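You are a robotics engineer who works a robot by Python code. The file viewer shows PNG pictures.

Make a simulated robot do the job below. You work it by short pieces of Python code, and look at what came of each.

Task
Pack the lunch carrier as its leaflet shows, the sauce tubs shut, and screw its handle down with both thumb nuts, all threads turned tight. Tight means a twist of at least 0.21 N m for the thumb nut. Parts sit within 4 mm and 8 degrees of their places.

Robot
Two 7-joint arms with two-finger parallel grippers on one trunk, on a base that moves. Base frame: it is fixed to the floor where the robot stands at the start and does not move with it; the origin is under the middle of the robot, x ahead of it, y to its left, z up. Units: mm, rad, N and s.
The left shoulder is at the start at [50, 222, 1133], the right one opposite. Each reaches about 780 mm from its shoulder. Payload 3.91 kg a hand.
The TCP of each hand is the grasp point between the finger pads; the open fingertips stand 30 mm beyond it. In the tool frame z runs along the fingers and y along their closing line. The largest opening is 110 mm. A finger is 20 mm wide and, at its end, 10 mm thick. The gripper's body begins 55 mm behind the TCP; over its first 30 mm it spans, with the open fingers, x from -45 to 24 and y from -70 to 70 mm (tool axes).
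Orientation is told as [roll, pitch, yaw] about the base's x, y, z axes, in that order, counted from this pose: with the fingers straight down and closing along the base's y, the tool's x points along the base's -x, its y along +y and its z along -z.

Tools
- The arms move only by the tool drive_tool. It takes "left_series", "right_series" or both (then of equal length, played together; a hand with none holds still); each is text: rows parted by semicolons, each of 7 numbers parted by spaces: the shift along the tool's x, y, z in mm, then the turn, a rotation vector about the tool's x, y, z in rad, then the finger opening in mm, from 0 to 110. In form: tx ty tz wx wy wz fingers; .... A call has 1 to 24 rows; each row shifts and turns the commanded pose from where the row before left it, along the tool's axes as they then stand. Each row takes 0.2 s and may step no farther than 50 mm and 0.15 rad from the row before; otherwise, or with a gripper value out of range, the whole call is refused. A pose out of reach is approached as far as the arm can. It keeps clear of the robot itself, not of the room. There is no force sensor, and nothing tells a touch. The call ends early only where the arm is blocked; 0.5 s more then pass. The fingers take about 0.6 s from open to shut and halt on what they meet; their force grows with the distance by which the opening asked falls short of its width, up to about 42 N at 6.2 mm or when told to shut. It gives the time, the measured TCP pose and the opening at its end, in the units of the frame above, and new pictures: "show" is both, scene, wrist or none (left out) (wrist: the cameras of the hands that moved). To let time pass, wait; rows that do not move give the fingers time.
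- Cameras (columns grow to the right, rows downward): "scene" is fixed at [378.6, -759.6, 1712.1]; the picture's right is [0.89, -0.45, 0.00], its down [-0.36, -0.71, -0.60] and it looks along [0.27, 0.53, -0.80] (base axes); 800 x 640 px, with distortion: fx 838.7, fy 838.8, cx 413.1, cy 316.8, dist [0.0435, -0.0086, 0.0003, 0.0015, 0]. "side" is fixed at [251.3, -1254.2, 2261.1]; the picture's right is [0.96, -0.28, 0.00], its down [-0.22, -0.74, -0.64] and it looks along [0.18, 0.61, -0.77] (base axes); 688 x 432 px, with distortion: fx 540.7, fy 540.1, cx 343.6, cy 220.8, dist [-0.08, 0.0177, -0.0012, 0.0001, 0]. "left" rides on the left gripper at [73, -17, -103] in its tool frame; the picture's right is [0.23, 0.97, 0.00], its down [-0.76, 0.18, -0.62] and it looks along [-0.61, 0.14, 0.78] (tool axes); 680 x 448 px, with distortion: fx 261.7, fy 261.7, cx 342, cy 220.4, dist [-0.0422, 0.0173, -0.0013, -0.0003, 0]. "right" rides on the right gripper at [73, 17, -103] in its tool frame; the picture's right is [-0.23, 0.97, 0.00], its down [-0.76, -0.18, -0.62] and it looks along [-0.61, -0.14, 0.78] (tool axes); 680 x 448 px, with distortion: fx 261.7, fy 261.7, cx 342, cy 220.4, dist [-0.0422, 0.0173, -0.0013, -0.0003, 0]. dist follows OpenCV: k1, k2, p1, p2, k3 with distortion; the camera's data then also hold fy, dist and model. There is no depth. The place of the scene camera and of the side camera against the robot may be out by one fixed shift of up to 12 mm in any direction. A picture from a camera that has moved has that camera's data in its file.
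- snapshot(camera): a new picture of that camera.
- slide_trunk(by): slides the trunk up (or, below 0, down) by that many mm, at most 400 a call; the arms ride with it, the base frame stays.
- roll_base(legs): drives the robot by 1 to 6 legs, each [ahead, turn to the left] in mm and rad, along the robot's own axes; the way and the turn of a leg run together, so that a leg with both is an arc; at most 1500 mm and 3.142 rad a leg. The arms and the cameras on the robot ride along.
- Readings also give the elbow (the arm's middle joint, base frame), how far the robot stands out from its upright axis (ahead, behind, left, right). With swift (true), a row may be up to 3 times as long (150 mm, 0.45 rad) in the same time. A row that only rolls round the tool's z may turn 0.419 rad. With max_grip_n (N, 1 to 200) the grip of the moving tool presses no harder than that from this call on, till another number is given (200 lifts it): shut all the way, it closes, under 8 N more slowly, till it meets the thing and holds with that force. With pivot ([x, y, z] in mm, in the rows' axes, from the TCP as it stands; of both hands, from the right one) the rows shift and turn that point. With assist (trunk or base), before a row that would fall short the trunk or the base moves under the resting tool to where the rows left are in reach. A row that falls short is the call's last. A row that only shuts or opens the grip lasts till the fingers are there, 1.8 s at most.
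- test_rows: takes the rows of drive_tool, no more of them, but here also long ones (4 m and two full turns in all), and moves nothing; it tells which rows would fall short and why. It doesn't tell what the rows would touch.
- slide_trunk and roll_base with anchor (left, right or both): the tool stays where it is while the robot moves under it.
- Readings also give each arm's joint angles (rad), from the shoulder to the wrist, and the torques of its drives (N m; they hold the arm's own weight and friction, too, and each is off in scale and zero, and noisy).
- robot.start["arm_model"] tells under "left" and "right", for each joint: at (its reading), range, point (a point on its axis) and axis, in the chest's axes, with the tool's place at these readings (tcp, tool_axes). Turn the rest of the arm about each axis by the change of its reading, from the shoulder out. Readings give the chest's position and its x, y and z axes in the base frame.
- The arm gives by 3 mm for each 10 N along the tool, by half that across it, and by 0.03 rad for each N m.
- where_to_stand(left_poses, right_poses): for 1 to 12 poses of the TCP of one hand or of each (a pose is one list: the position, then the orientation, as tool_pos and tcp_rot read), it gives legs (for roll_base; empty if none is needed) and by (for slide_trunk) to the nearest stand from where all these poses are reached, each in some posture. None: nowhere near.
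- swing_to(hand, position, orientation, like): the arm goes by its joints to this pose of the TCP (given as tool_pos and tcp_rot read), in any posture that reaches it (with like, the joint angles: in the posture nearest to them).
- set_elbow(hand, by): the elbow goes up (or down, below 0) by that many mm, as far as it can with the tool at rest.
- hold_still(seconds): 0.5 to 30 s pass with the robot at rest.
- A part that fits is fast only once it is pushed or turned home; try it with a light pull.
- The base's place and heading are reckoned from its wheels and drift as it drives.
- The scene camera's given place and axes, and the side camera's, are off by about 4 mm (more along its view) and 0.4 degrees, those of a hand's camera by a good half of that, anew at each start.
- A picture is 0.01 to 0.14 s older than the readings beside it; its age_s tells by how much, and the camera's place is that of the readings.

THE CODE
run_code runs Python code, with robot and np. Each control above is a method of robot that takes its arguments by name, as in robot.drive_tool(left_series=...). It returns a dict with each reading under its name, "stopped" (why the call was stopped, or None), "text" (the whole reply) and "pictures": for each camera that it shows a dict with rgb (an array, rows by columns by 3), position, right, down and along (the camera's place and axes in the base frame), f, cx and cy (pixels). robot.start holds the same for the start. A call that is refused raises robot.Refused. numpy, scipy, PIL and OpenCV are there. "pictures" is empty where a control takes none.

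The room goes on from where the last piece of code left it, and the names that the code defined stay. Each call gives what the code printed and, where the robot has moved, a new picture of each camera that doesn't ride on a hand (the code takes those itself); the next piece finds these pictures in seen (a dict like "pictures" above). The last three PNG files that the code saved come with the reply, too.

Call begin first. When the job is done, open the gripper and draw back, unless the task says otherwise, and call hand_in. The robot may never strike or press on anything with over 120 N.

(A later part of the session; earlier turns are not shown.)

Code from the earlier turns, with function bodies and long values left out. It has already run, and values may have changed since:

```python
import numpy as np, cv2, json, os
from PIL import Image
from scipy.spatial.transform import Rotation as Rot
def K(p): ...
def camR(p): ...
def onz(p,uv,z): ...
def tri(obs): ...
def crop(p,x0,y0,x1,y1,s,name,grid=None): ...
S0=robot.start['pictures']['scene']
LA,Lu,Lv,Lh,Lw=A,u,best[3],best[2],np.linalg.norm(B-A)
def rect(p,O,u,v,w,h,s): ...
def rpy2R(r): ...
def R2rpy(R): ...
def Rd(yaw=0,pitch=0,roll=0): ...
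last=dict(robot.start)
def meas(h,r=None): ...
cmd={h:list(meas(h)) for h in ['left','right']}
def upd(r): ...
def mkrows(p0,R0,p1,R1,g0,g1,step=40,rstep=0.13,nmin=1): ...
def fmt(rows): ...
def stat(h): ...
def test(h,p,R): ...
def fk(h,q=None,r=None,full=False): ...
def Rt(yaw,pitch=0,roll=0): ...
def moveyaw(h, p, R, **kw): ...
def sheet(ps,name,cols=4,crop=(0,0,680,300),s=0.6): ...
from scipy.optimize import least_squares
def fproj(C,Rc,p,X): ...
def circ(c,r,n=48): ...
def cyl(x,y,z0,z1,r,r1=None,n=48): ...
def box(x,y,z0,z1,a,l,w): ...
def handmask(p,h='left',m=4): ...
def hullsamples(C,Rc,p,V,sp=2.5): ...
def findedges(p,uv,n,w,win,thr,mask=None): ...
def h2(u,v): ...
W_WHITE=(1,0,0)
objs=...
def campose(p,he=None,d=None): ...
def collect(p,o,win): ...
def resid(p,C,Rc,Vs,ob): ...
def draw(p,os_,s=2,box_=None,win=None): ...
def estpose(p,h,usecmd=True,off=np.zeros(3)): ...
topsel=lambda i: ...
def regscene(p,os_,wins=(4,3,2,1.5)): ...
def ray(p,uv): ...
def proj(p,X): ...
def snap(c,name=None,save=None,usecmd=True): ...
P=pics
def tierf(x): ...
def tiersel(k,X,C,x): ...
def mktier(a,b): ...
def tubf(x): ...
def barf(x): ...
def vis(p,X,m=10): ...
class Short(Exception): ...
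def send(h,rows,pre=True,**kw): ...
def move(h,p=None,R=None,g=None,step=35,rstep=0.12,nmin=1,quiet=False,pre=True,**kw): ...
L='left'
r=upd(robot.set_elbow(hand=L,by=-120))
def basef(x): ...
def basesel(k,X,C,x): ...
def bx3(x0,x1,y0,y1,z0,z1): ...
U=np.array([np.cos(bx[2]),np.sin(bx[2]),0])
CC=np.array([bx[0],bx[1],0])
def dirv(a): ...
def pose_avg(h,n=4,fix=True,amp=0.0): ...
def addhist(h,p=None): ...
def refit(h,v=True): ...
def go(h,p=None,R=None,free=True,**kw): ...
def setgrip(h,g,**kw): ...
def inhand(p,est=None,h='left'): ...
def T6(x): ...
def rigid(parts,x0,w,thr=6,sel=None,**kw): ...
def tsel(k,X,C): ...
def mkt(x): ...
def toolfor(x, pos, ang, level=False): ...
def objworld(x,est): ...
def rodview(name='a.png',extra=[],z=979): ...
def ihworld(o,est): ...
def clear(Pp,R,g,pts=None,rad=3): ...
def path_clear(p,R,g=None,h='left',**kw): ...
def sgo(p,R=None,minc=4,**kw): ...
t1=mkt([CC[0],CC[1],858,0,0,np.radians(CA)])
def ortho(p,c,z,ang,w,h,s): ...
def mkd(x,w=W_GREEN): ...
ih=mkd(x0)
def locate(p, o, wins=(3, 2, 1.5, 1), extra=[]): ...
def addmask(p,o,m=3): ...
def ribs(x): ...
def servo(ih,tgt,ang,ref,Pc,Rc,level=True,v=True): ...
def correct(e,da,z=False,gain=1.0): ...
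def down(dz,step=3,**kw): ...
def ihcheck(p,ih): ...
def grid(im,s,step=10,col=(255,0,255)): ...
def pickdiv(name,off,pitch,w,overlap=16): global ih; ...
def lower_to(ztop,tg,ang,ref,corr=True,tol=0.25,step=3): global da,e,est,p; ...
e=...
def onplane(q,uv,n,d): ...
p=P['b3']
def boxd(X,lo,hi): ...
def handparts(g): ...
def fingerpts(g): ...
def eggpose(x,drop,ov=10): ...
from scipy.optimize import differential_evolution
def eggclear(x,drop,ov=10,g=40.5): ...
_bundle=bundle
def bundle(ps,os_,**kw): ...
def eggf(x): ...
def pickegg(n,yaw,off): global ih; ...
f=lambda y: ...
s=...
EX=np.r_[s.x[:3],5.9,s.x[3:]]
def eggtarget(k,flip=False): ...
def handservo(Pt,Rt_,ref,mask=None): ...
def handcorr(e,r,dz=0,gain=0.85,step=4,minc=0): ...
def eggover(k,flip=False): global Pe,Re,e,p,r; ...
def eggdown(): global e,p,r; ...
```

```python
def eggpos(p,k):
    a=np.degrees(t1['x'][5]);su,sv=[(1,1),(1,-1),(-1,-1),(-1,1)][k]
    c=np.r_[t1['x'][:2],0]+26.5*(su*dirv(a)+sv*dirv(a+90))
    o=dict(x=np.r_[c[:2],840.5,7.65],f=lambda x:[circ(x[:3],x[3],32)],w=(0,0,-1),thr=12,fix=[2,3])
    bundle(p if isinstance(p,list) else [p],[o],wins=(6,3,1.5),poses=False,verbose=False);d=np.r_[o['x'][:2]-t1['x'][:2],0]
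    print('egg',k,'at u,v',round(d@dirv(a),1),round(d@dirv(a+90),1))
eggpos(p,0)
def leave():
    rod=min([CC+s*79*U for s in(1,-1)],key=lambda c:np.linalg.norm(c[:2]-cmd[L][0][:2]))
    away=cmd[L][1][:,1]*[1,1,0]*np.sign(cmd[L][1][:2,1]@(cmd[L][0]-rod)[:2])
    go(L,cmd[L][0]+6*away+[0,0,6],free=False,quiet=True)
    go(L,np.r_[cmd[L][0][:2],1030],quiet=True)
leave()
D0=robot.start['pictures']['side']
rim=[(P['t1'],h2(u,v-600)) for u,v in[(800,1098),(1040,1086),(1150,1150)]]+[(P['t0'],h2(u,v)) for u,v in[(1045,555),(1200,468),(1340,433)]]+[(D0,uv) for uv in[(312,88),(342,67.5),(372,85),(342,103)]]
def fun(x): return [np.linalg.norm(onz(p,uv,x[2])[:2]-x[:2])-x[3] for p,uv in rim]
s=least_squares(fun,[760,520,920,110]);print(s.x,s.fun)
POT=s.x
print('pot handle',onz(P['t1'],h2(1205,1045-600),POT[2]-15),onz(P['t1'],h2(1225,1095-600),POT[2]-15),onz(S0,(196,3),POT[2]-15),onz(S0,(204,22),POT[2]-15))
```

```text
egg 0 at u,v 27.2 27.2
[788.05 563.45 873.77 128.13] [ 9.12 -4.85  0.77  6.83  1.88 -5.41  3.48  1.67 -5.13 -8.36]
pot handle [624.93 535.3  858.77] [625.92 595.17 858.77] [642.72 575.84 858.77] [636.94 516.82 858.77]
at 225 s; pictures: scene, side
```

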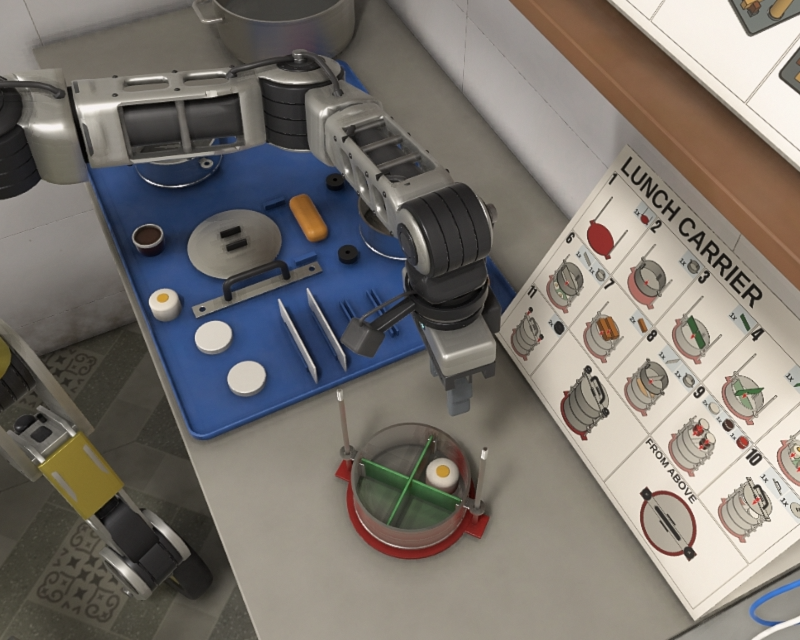

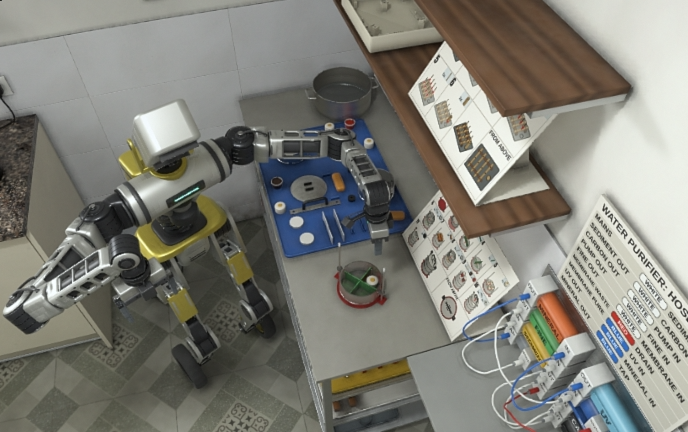

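```python
def lrect(p,u0,v0,w,h,s): return rect(p,LA+Lv*(Lh-v0)+Lu*u0,Lu,-Lv,w,h,s)
def tick(im,s,st=50):
    im=im.copy()
    for x in range(0,im.shape[1],st): im[::10,x]=(0,0,255);cv2.putText(im,str(x),(x+2,12),0,.35,(0,0,255),1)
    for y in range(0,im.shape[0],st): im[y,::10]=(0,0,255);cv2.putText(im,str(y),(2,y+12),0,.35,(0,0,255),1)
    return im
A=lrect(P['lf2'],340,40,80,80,12);B=lrect(P['lf2'],258,130,80,80,12);Cc=lrect(P['lf4'],178-90,130,80,80,12)
Image.fromarray(np.hstack([tick(A,12),tick(B,12)])).save('a.png')
Image.fromarray(np.hstack([tick(lrect(P['lf4'],98,130,80,80,12),12),tick(lrect(P['lf3'],94,130,80,80,12),12)])).save('b.png')
f=A.astype(float);y=(f[...,0]-f[...,2])*(f[...,1]>f[...,0]*0.6)*(f[...,1]<f[...,0]*0.95)
from scipy import ndimage as ni
lab,n=ni.label(ni.binary_opening(y>55,iterations=4))
for i in range(1,n+1):
    m=lab==i
    if m.sum()>300: print(m.sum(),np.array(ni.center_of_mass((y-55)*m))[::-1])
```

```text
1312 [442.16 431.68]
1266 [607.56 482.52]
1733 [438.66 543.11]
984 [364.75 542.62]
1711 [604.75 593.35]
1237 [530.07 595.13]
724 [368.99 636.6 ]
583 [362.38 670.28]
964 [530.23 685.68]
512 [532.15 724.98]
6170 [547.75 848.26]
at 225 s; pictures: a.png, b.png
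```

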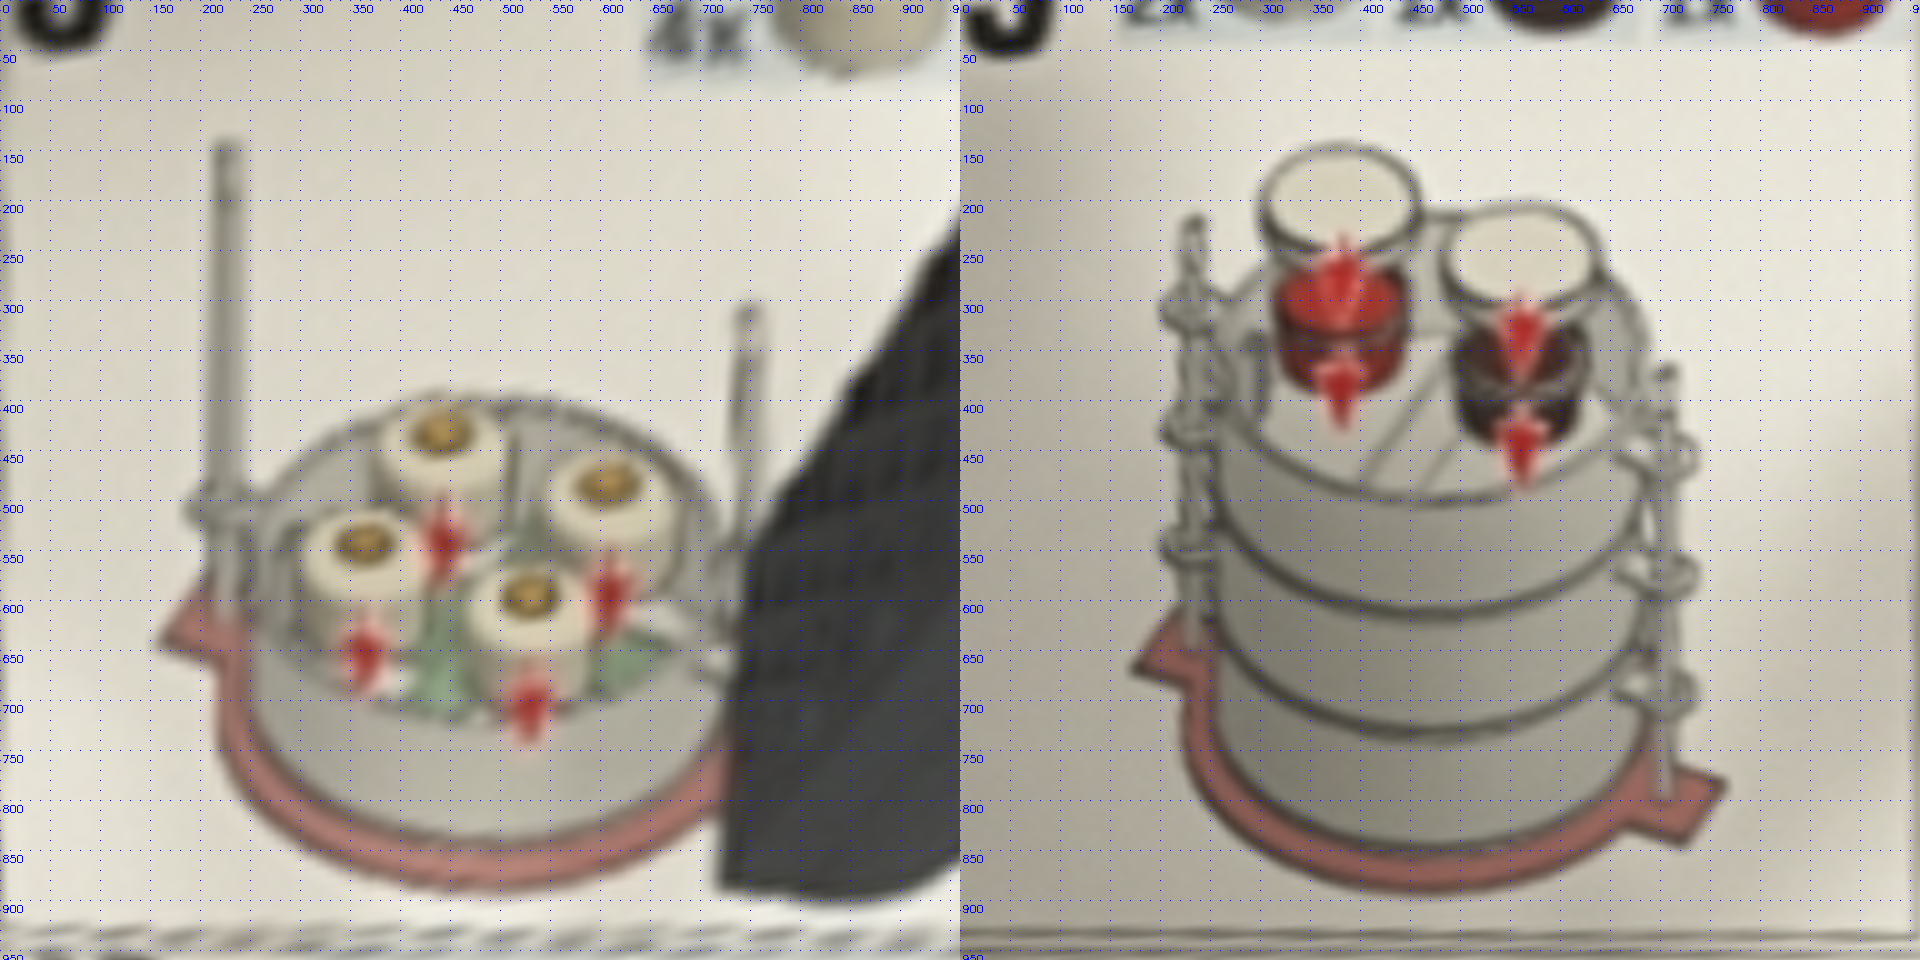

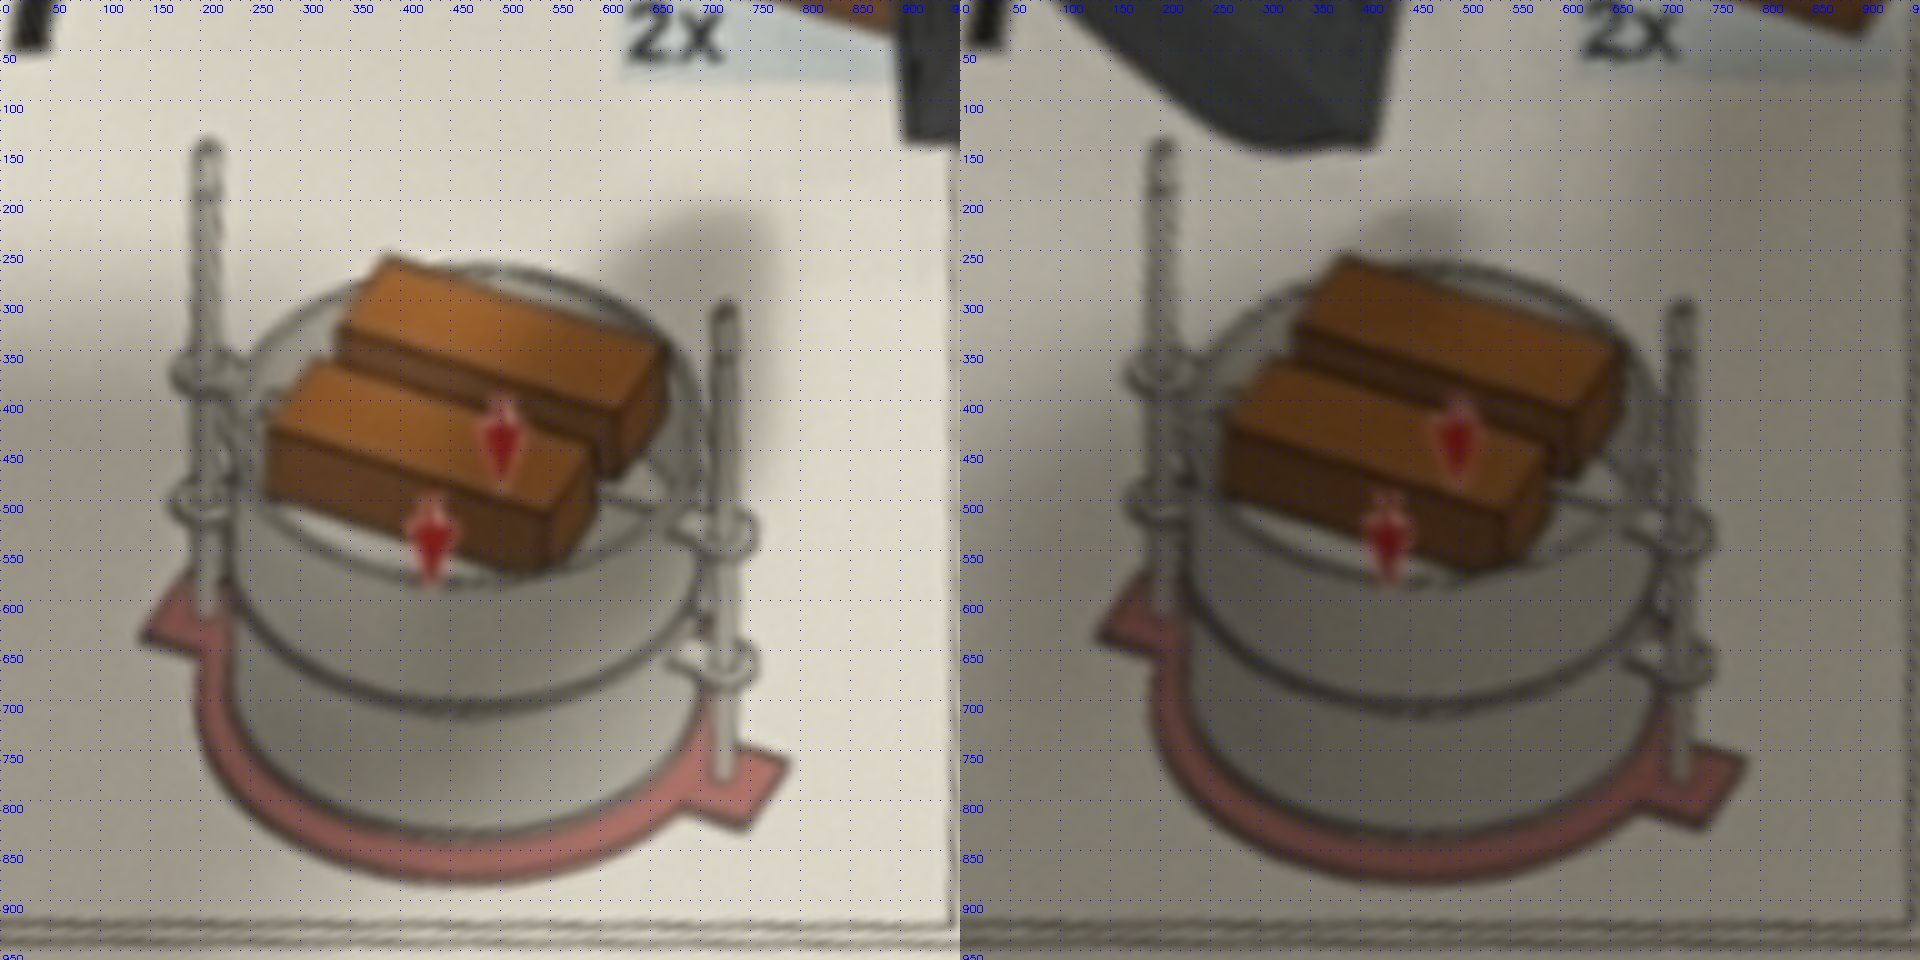

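```python
EX0=EX.copy()
ih=dict(x=np.array([-6,0,-19,7.65,-44,-22.8,18.95]),f=eggf,w=W_WHITE,thr=12)
EX=EX0+[0.3,0.3,0,0,0,0]
eggover(0)
for z in (22,12,5,0):
    handcorr(e,r*0,dz=z-e[2],gain=0.7);p,e,r=handservo(Pe,Re,t1,ih)
    if e[2]>z+1.6 and z>0: raise Short('blocked')
eggpos(p,0)
setgrip(L,0,max_grip_n=10)
go(L,cmd[L][0]+[0,0,2],free=False,quiet=True)
Dg=dirv(np.degrees(t1['x'][5])+45)
go(L,cmd[L][0]-2.3*Dg,free=False,quiet=True,step=1.2)
go(L,cmd[L][0]-[0,0,2],free=False,quiet=True)
p,e,r=handservo(Pe,Re,t1,ih);print(e@Dg);eggpos(p,0)
setgrip(L,38.9)
p,e,r=handservo(Pe,Re,t1,ih);print(e@Dg);eggpos(p,0)
go(L,cmd[L][0]+[0,0,10]+0.5*Dg,free=False,quiet=True,step=4)
go(L,cmd[L][0]+[0,0,24]+0.8*Dg,free=False,quiet=True,step=6);p,e,r=handservo(Pe,Re,t1);eggpos(p,0)
Image.fromarray(draw(p,[t1],s=3,box_=(170,0,520,280))).save('a.png')
leave()
```

```text
target [ 608.99 -396.3   861.14] [-3.58 -2.09 -8.49] ('body', np.float64(1.8))
  hand err [ -1.66  -1.04 177.96] [ 0.25  0.19 -0.11]
  hand err [-0.13  4.35 44.07] [ 0.27  0.06 -0.14]
  hand err [ 0.26  0.6  34.27] [-0.19  0.33 -0.11]
  hand err [ 0.48 -0.32 32.42] [ 0.03 -0.28 -0.11]
  hand err [-0.41  0.46 21.79] [ 0.07 -0.26 -0.13]
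  hand err [-0.01 -1.02 11.76] [ 0.09 -0.39 -0.08]
  hand err [ 0.21 -0.08  4.83] [ 0.09 -0.31 -0.07]
  hand err [-0.49  0.22 -0.09] [ 0.03 -0.29 -0.12]
Traceback (most recent call last):
  File "code52", line 6, in eggpos
    bundle(p if isinstance(p,list) else [p],[o],wins=(6,3,1.5),poses=False,verbose=False);d=np.r_[o['x'][:2]-t1['x'][:2],0]
    ~~~~~~^^^^^^^^^^^^^^^^^^^^^^^^^^^^^^^^^^^^^^^^^^^^^^^^^^^^^^^^^^^^^^^^^^^^^^^^^^^^^^^
  File "code49", line 9, in bundle
    try: return _bundle(ps,os_,**kw)
                ~~~~~~~^^^^^^^^^^^^^
  File "code25", line 45, in bundle
    s=least_squares(fun,x0,jac,x_scale='jac',max_nfev=nfev)
  File "code25", line 26, in fun
    r=np.concatenate(r)
ValueError: need at least one array to concatenate
at 232 s; pictures: scene, side
```

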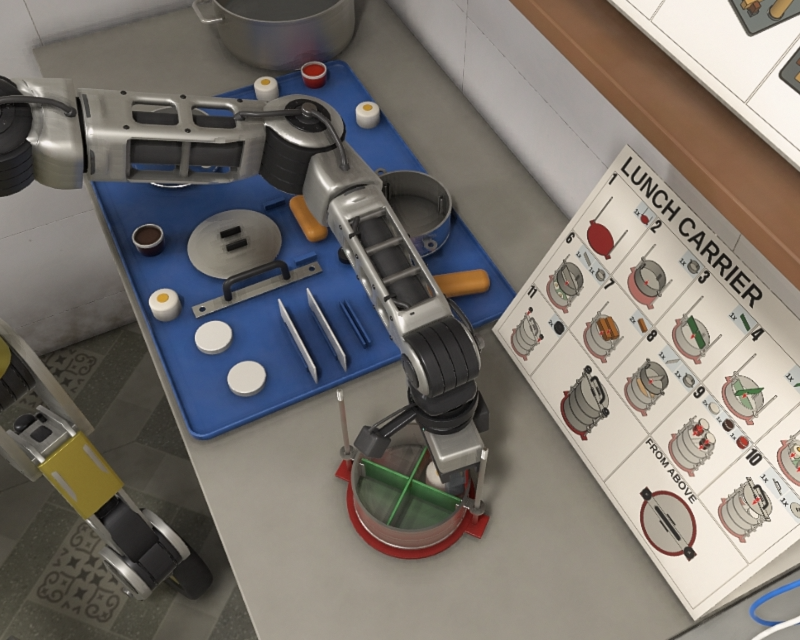

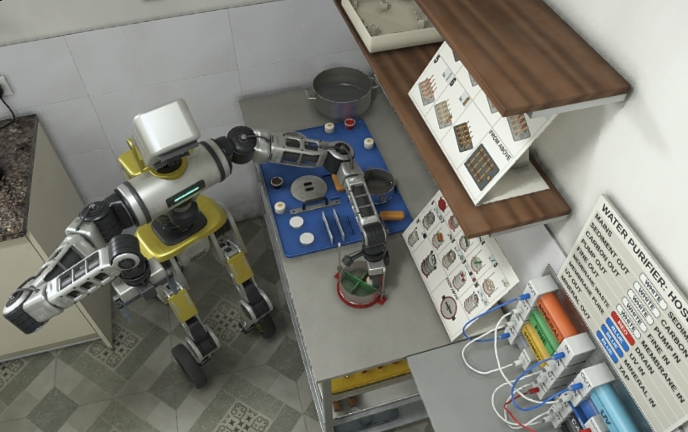

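```python
_eggpos=eggpos
def eggpos(p,k):
    q=dict(p);q['mask']=handmask(p,L,2);_eggpos(q,k)
eggpos(p,0)
setgrip(L,0,max_grip_n=10)
go(L,cmd[L][0]+[0,0,2],free=False,quiet=True)
Dg=dirv(np.degrees(t1['x'][5])+45)
go(L,cmd[L][0]-2.0*Dg,free=False,quiet=True,step=1.2)
go(L,cmd[L][0]-[0,0,2],free=False,quiet=True)
p,e,r=handservo(Pe,Re,t1,ih);print(e@Dg);eggpos(p,0)
setgrip(L,38.9)
p,e,r=handservo(Pe,Re,t1,ih);print(e@Dg);eggpos(p,0)
go(L,cmd[L][0]+[0,0,10]+0.5*Dg,free=False,quiet=True,step=4)
go(L,cmd[L][0]+[0,0,24]+0.8*Dg,free=False,quiet=True,step=6);p,e,r=handservo(Pe,Re,t1);eggpos(p,0)
Image.fromarray(draw(p,[t1],s=3,box_=(170,0,520,280))).save('a.png')
leave()
```

```text
egg 0 at u,v 27.2 27.1
gap 36.2 
  hand err [-2.25  0.33  0.26] [ 0.08 -0.43 -0.05]
-2.2773267615332182
egg 0 at u,v 25.9 26.4
gap 39.2 
  hand err [-2.3   0.22 -0.06] [ 0.08 -0.43 -0.05]
-2.311409865821096
egg 0 at u,v 25.7 26.1
  hand err [-0.83  0.54 33.91] [ 0.04 -0.35 -0.12]
egg 0 at u,v 25.8 26.2
at 239 s; pictures: scene, side, a.png
```

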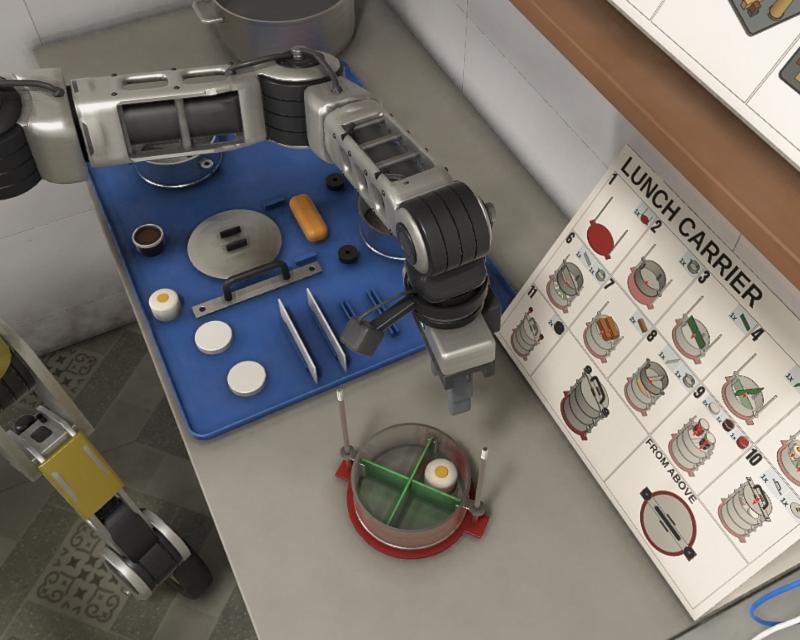

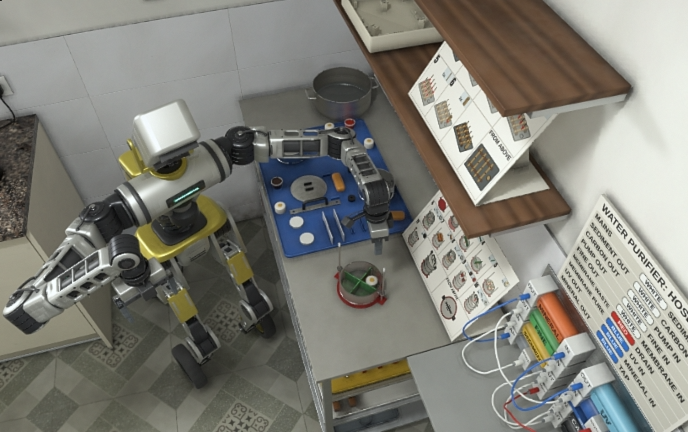

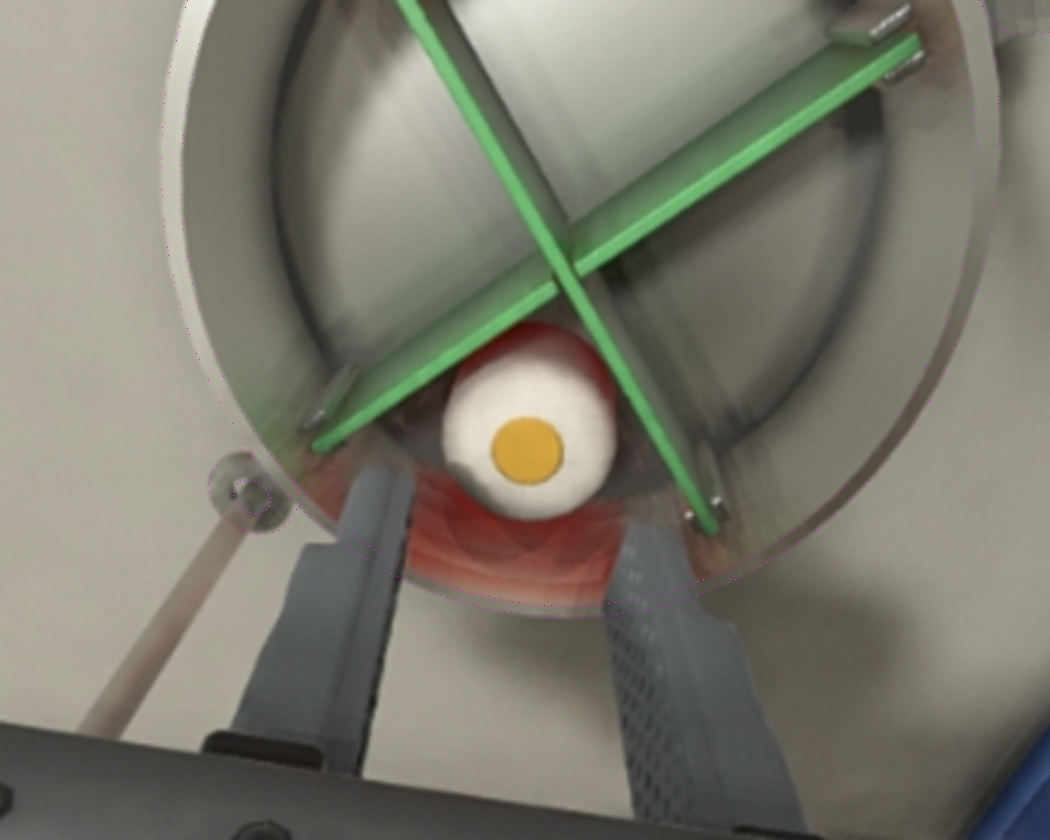

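```python
EX=EX0-[0.95,0.95,0,0,0,0]
def eggdown(k):
    global p,e,r
    for z in (22,12,5,0):
        handcorr(e,r*0,dz=z-e[2],gain=0.6)
        p,e,r=handservo(Pe,Re,t1,ih)
        if e[2]>z+2 and z>0: raise Short('blocked')
    setgrip(L,39.0)
    p,e,r=handservo(Pe,Re,t1,ih);ps=[p]
    Dg=(Pe-t1['x'][:3])*[1,1,0];Dg/=np.linalg.norm(Dg)
    go(L,cmd[L][0]+[0,0,10]+0.5*Dg,free=False,quiet=True,step=4)
    go(L,cmd[L][0]+[0,0,24]+0.7*Dg,free=False,quiet=True,step=6);p,e,r=handservo(Pe,Re,t1);ps.append(p);eggpos(p,k)
    sheet(ps,'a.png',cols=2,crop=(200,0,500,280),s=2.6)
go(L,[680,-100,1000],Rd(0),g=54,quiet=True)
go(L,[680,200,920],Rd(10),quiet=True)
go(L,[675,335,900],Rd(20),quiet=True)
pickegg('e1',20,6.3);stat(L)
```

```text
n 103 median |r| 0.123 inl 1.0
shift [-0.58  0.61]
n 138 median |r| 0.224 inl 0.94
egg in tool [ 6.37 -1.68 -0.54]
gap 36.1 
n 97 median |r| 0.167 inl 0.94
in hand [ -6.22   0.03 -19.  ] gap 36.1
left t=250 pos [686.2 357.3 881.8] rpy [ 0.23  0.17 20.23] gap 36.1 err [ 0.41  0.43 -0.5 ] rerr [0.16 0.23 0.21] q [ 1.65  2.28 -2.02  0.7   1.83 -1.28 -0.1 ]
at 250 s; pictures: scene, side, c.png
```

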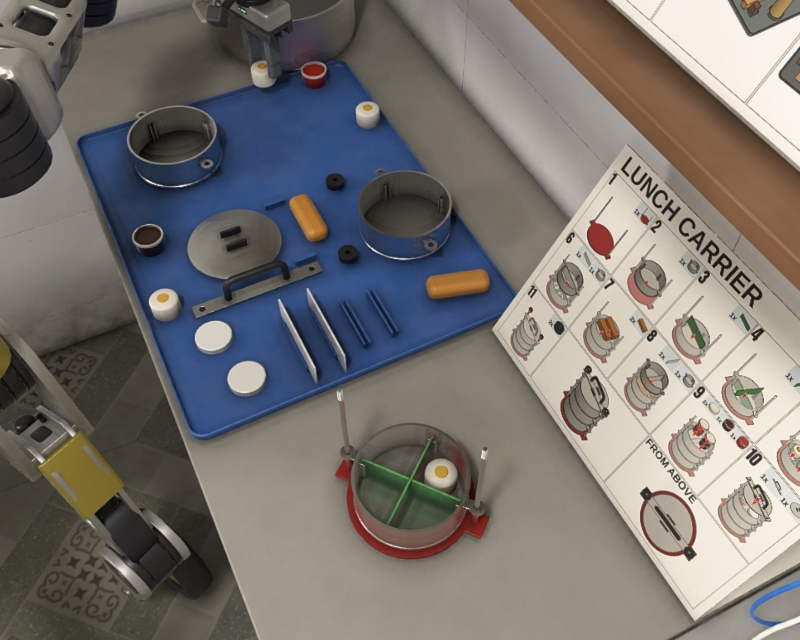

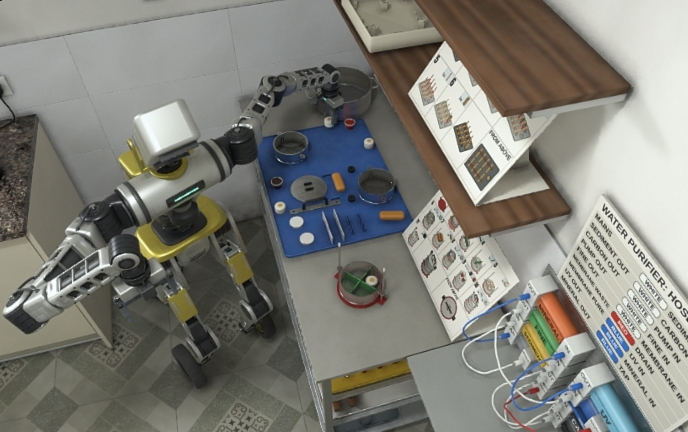

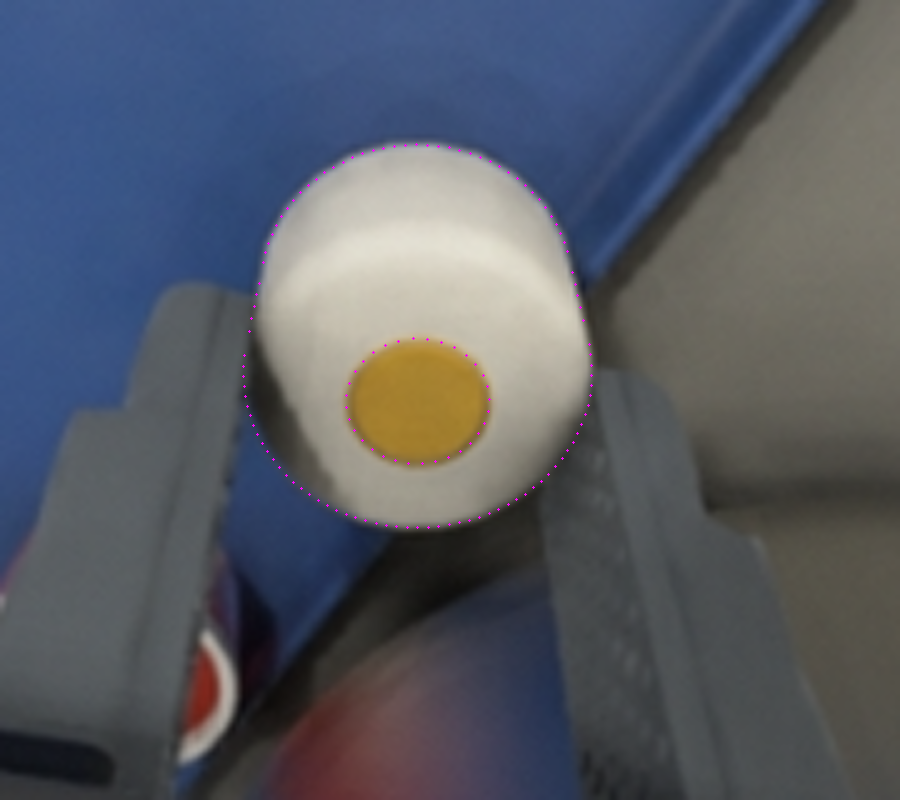

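```python
go(L,[680,220,940],Rd(0),free=False,quiet=True)
go(L,[680,-100,1020],Rd(-50),free=False,quiet=True)
go(L,[620,-280,1045],Rd(-95),free=False,quiet=True)
eggover(1)
eggdown(1)
leave()
```

```text
target [ 559.28 -433.77  861.14] [  3.58  -2.09 -95.21] ('body', np.float64(1.6))
  hand err [ -1.23   0.52 176.67] [-0.09 -0.15 -0.18]
  hand err [-2.26  0.87 43.68] [-0.11 -0.03 -0.16]
  hand err [-0.96 -0.56 33.69] [-0.15 -0.09 -0.12]
  hand err [ 0.47  0.07 32.34] [-0.1  -0.09  0.25]
  hand err [-0.23  0.04 21.47] [-0.07 -0.09  0.31]
  hand err [-0.2   0.19 11.95] [-0.06 -0.05  0.33]
  hand err [-0.12  0.4   4.85] [-0.13 -0.06  0.33]
  hand err [-0.    0.34  0.21] [-0.08 -0.16  0.35]
gap 39.1 
  hand err [-0.06  0.37  0.11] [-0.08 -0.16  0.3 ]
  hand err [ 0.14 -1.36 33.97] [-0.07 -0.13  0.34]
egg 1 at u,v 26.6 -25.6
at 269 s; pictures: scene, side, a.png
```

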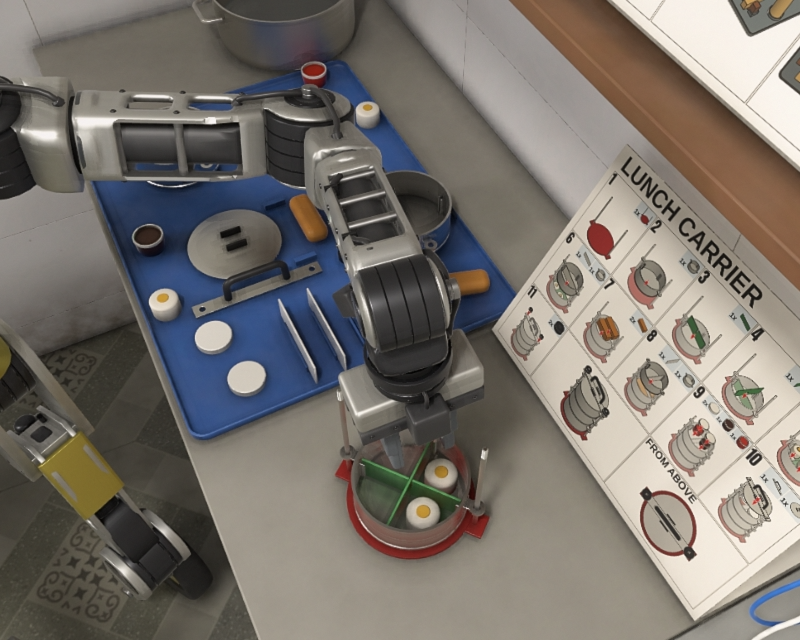

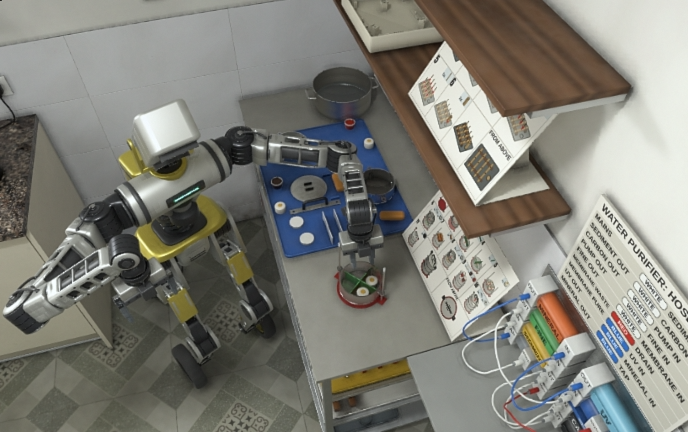

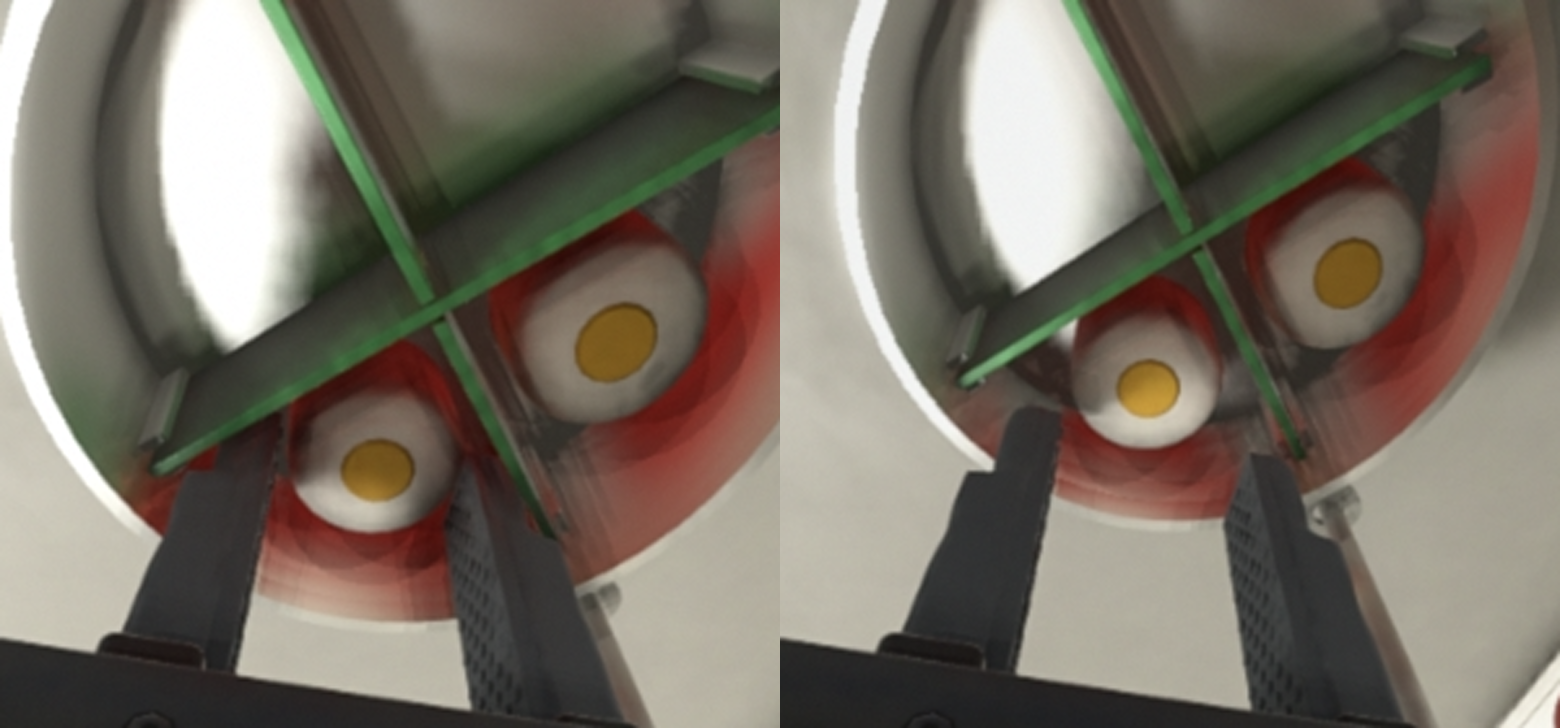

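```python
go(L,[680,-100,1000],Rd(-30),g=54,quiet=True)
go(L,[770,190,910],Rd(25),quiet=True)
pickegg('e2',25,-6.3);stat(L)
```

```text
n 88 median |r| 0.134 inl 1.0
shift [0.29 0.5 ]
n 122 median |r| 0.147 inl 0.98
egg in tool [-5.15 -0.36 -0.29]
gap 36.2 
n 83 median |r| 0.256 inl 0.78
in hand [  6.49   0.26 -19.  ] gap 36.2
left t=279 pos [794.1 218.6 882.9] rpy [ 0.34 -0.06 24.69] gap 36.2 err [-1.57 -0.19  0.6 ] rerr [ 0.34  0.08 -0.3 ] q [ 1.57  1.89 -2.19  0.64  2.09 -1.22  0.23]
at 279 s; pictures: scene, side, c.png
```

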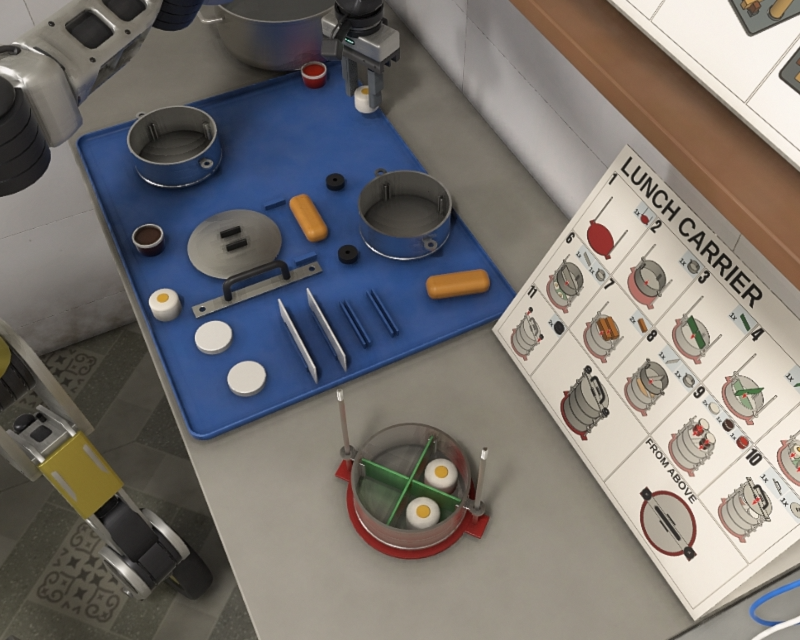

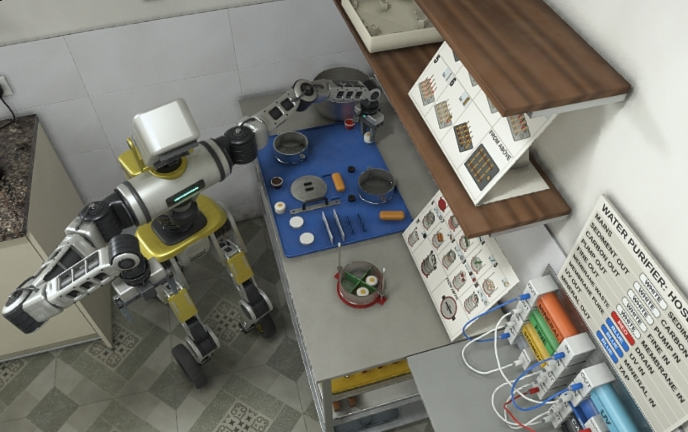

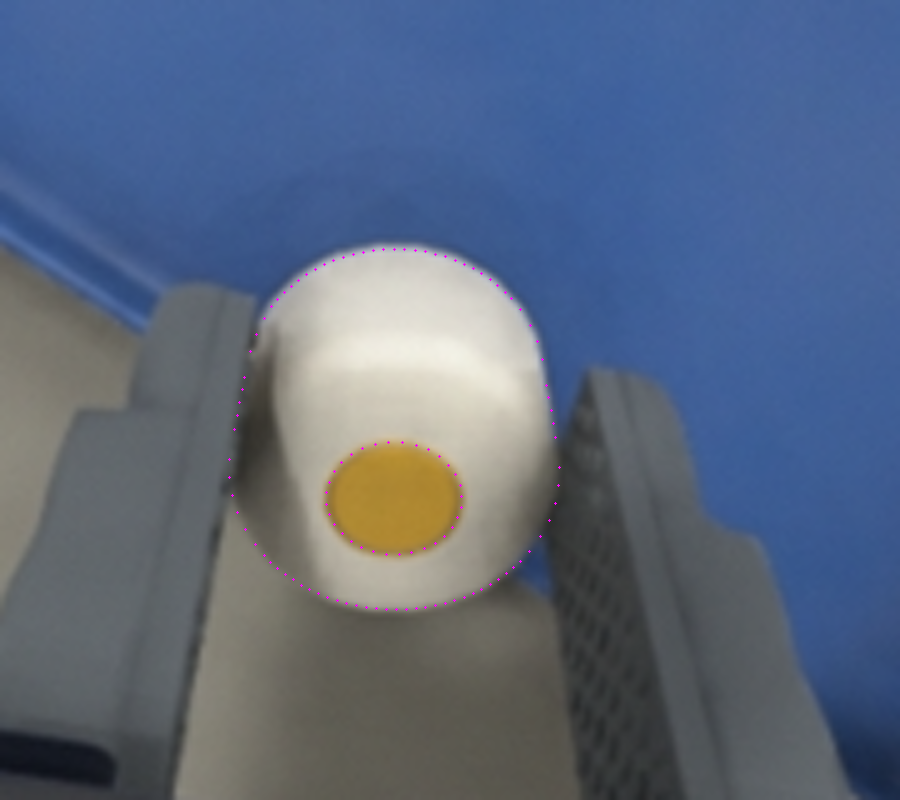

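```python
go(L,[740,170,950],Rd(0),free=False,quiet=True)
go(L,[680,-100,1020],Rd(-50),free=False,quiet=True)
go(L,[620,-280,1045],Rd(-95),free=False,quiet=True)
Pe,Re=eggtarget(3,True);print(clear(Pe,Re,39.4));assert clear(Pe,Re,39.4)[1]>1.2
eggover(3,True)
Image.fromarray(draw(p,[t1],s=3,box_=(170,0,520,280))).save('b.png')
eggdown(3)
leave()
```

```text
('body', np.float64(2.9))
target [ 572.33 -351.66  861.14] [ -3.58   2.09 -95.21] ('body', np.float64(2.9))
  hand err [ -0.36   0.45 176.98] [-0.11 -0.01  0.  ]
  hand err [ 2.72 -0.19 44.12] [-0.12  0.06 -0.01]
  hand err [ 0.31  0.7  33.46] [-0.16 -0.02  0.01]
  hand err [-0.55 -0.65 31.91] [ 0.32 -0.2  -0.01]
  hand err [-0.24 -0.66 21.48] [ 0.26 -0.2   0.03]
  hand err [ 0.27  0.2  12.41] [ 0.25 -0.24 -0.03]
  hand err [ 0.1  -0.05  4.97] [ 0.24 -0.3  -0.05]
  hand err [ 0.13  0.24 -0.36] [ 0.25 -0.28 -0.07]
gap 39.3 
  hand err [ 0.47  0.28 -0.02] [ 0.23 -0.22 -0.03]
  hand err [-0.38  1.04 32.94] [ 0.24 -0.25 -0.01]
egg 3 at u,v -26.5 26.8
at 299 s; pictures: scene, side, b.png, a.png
```

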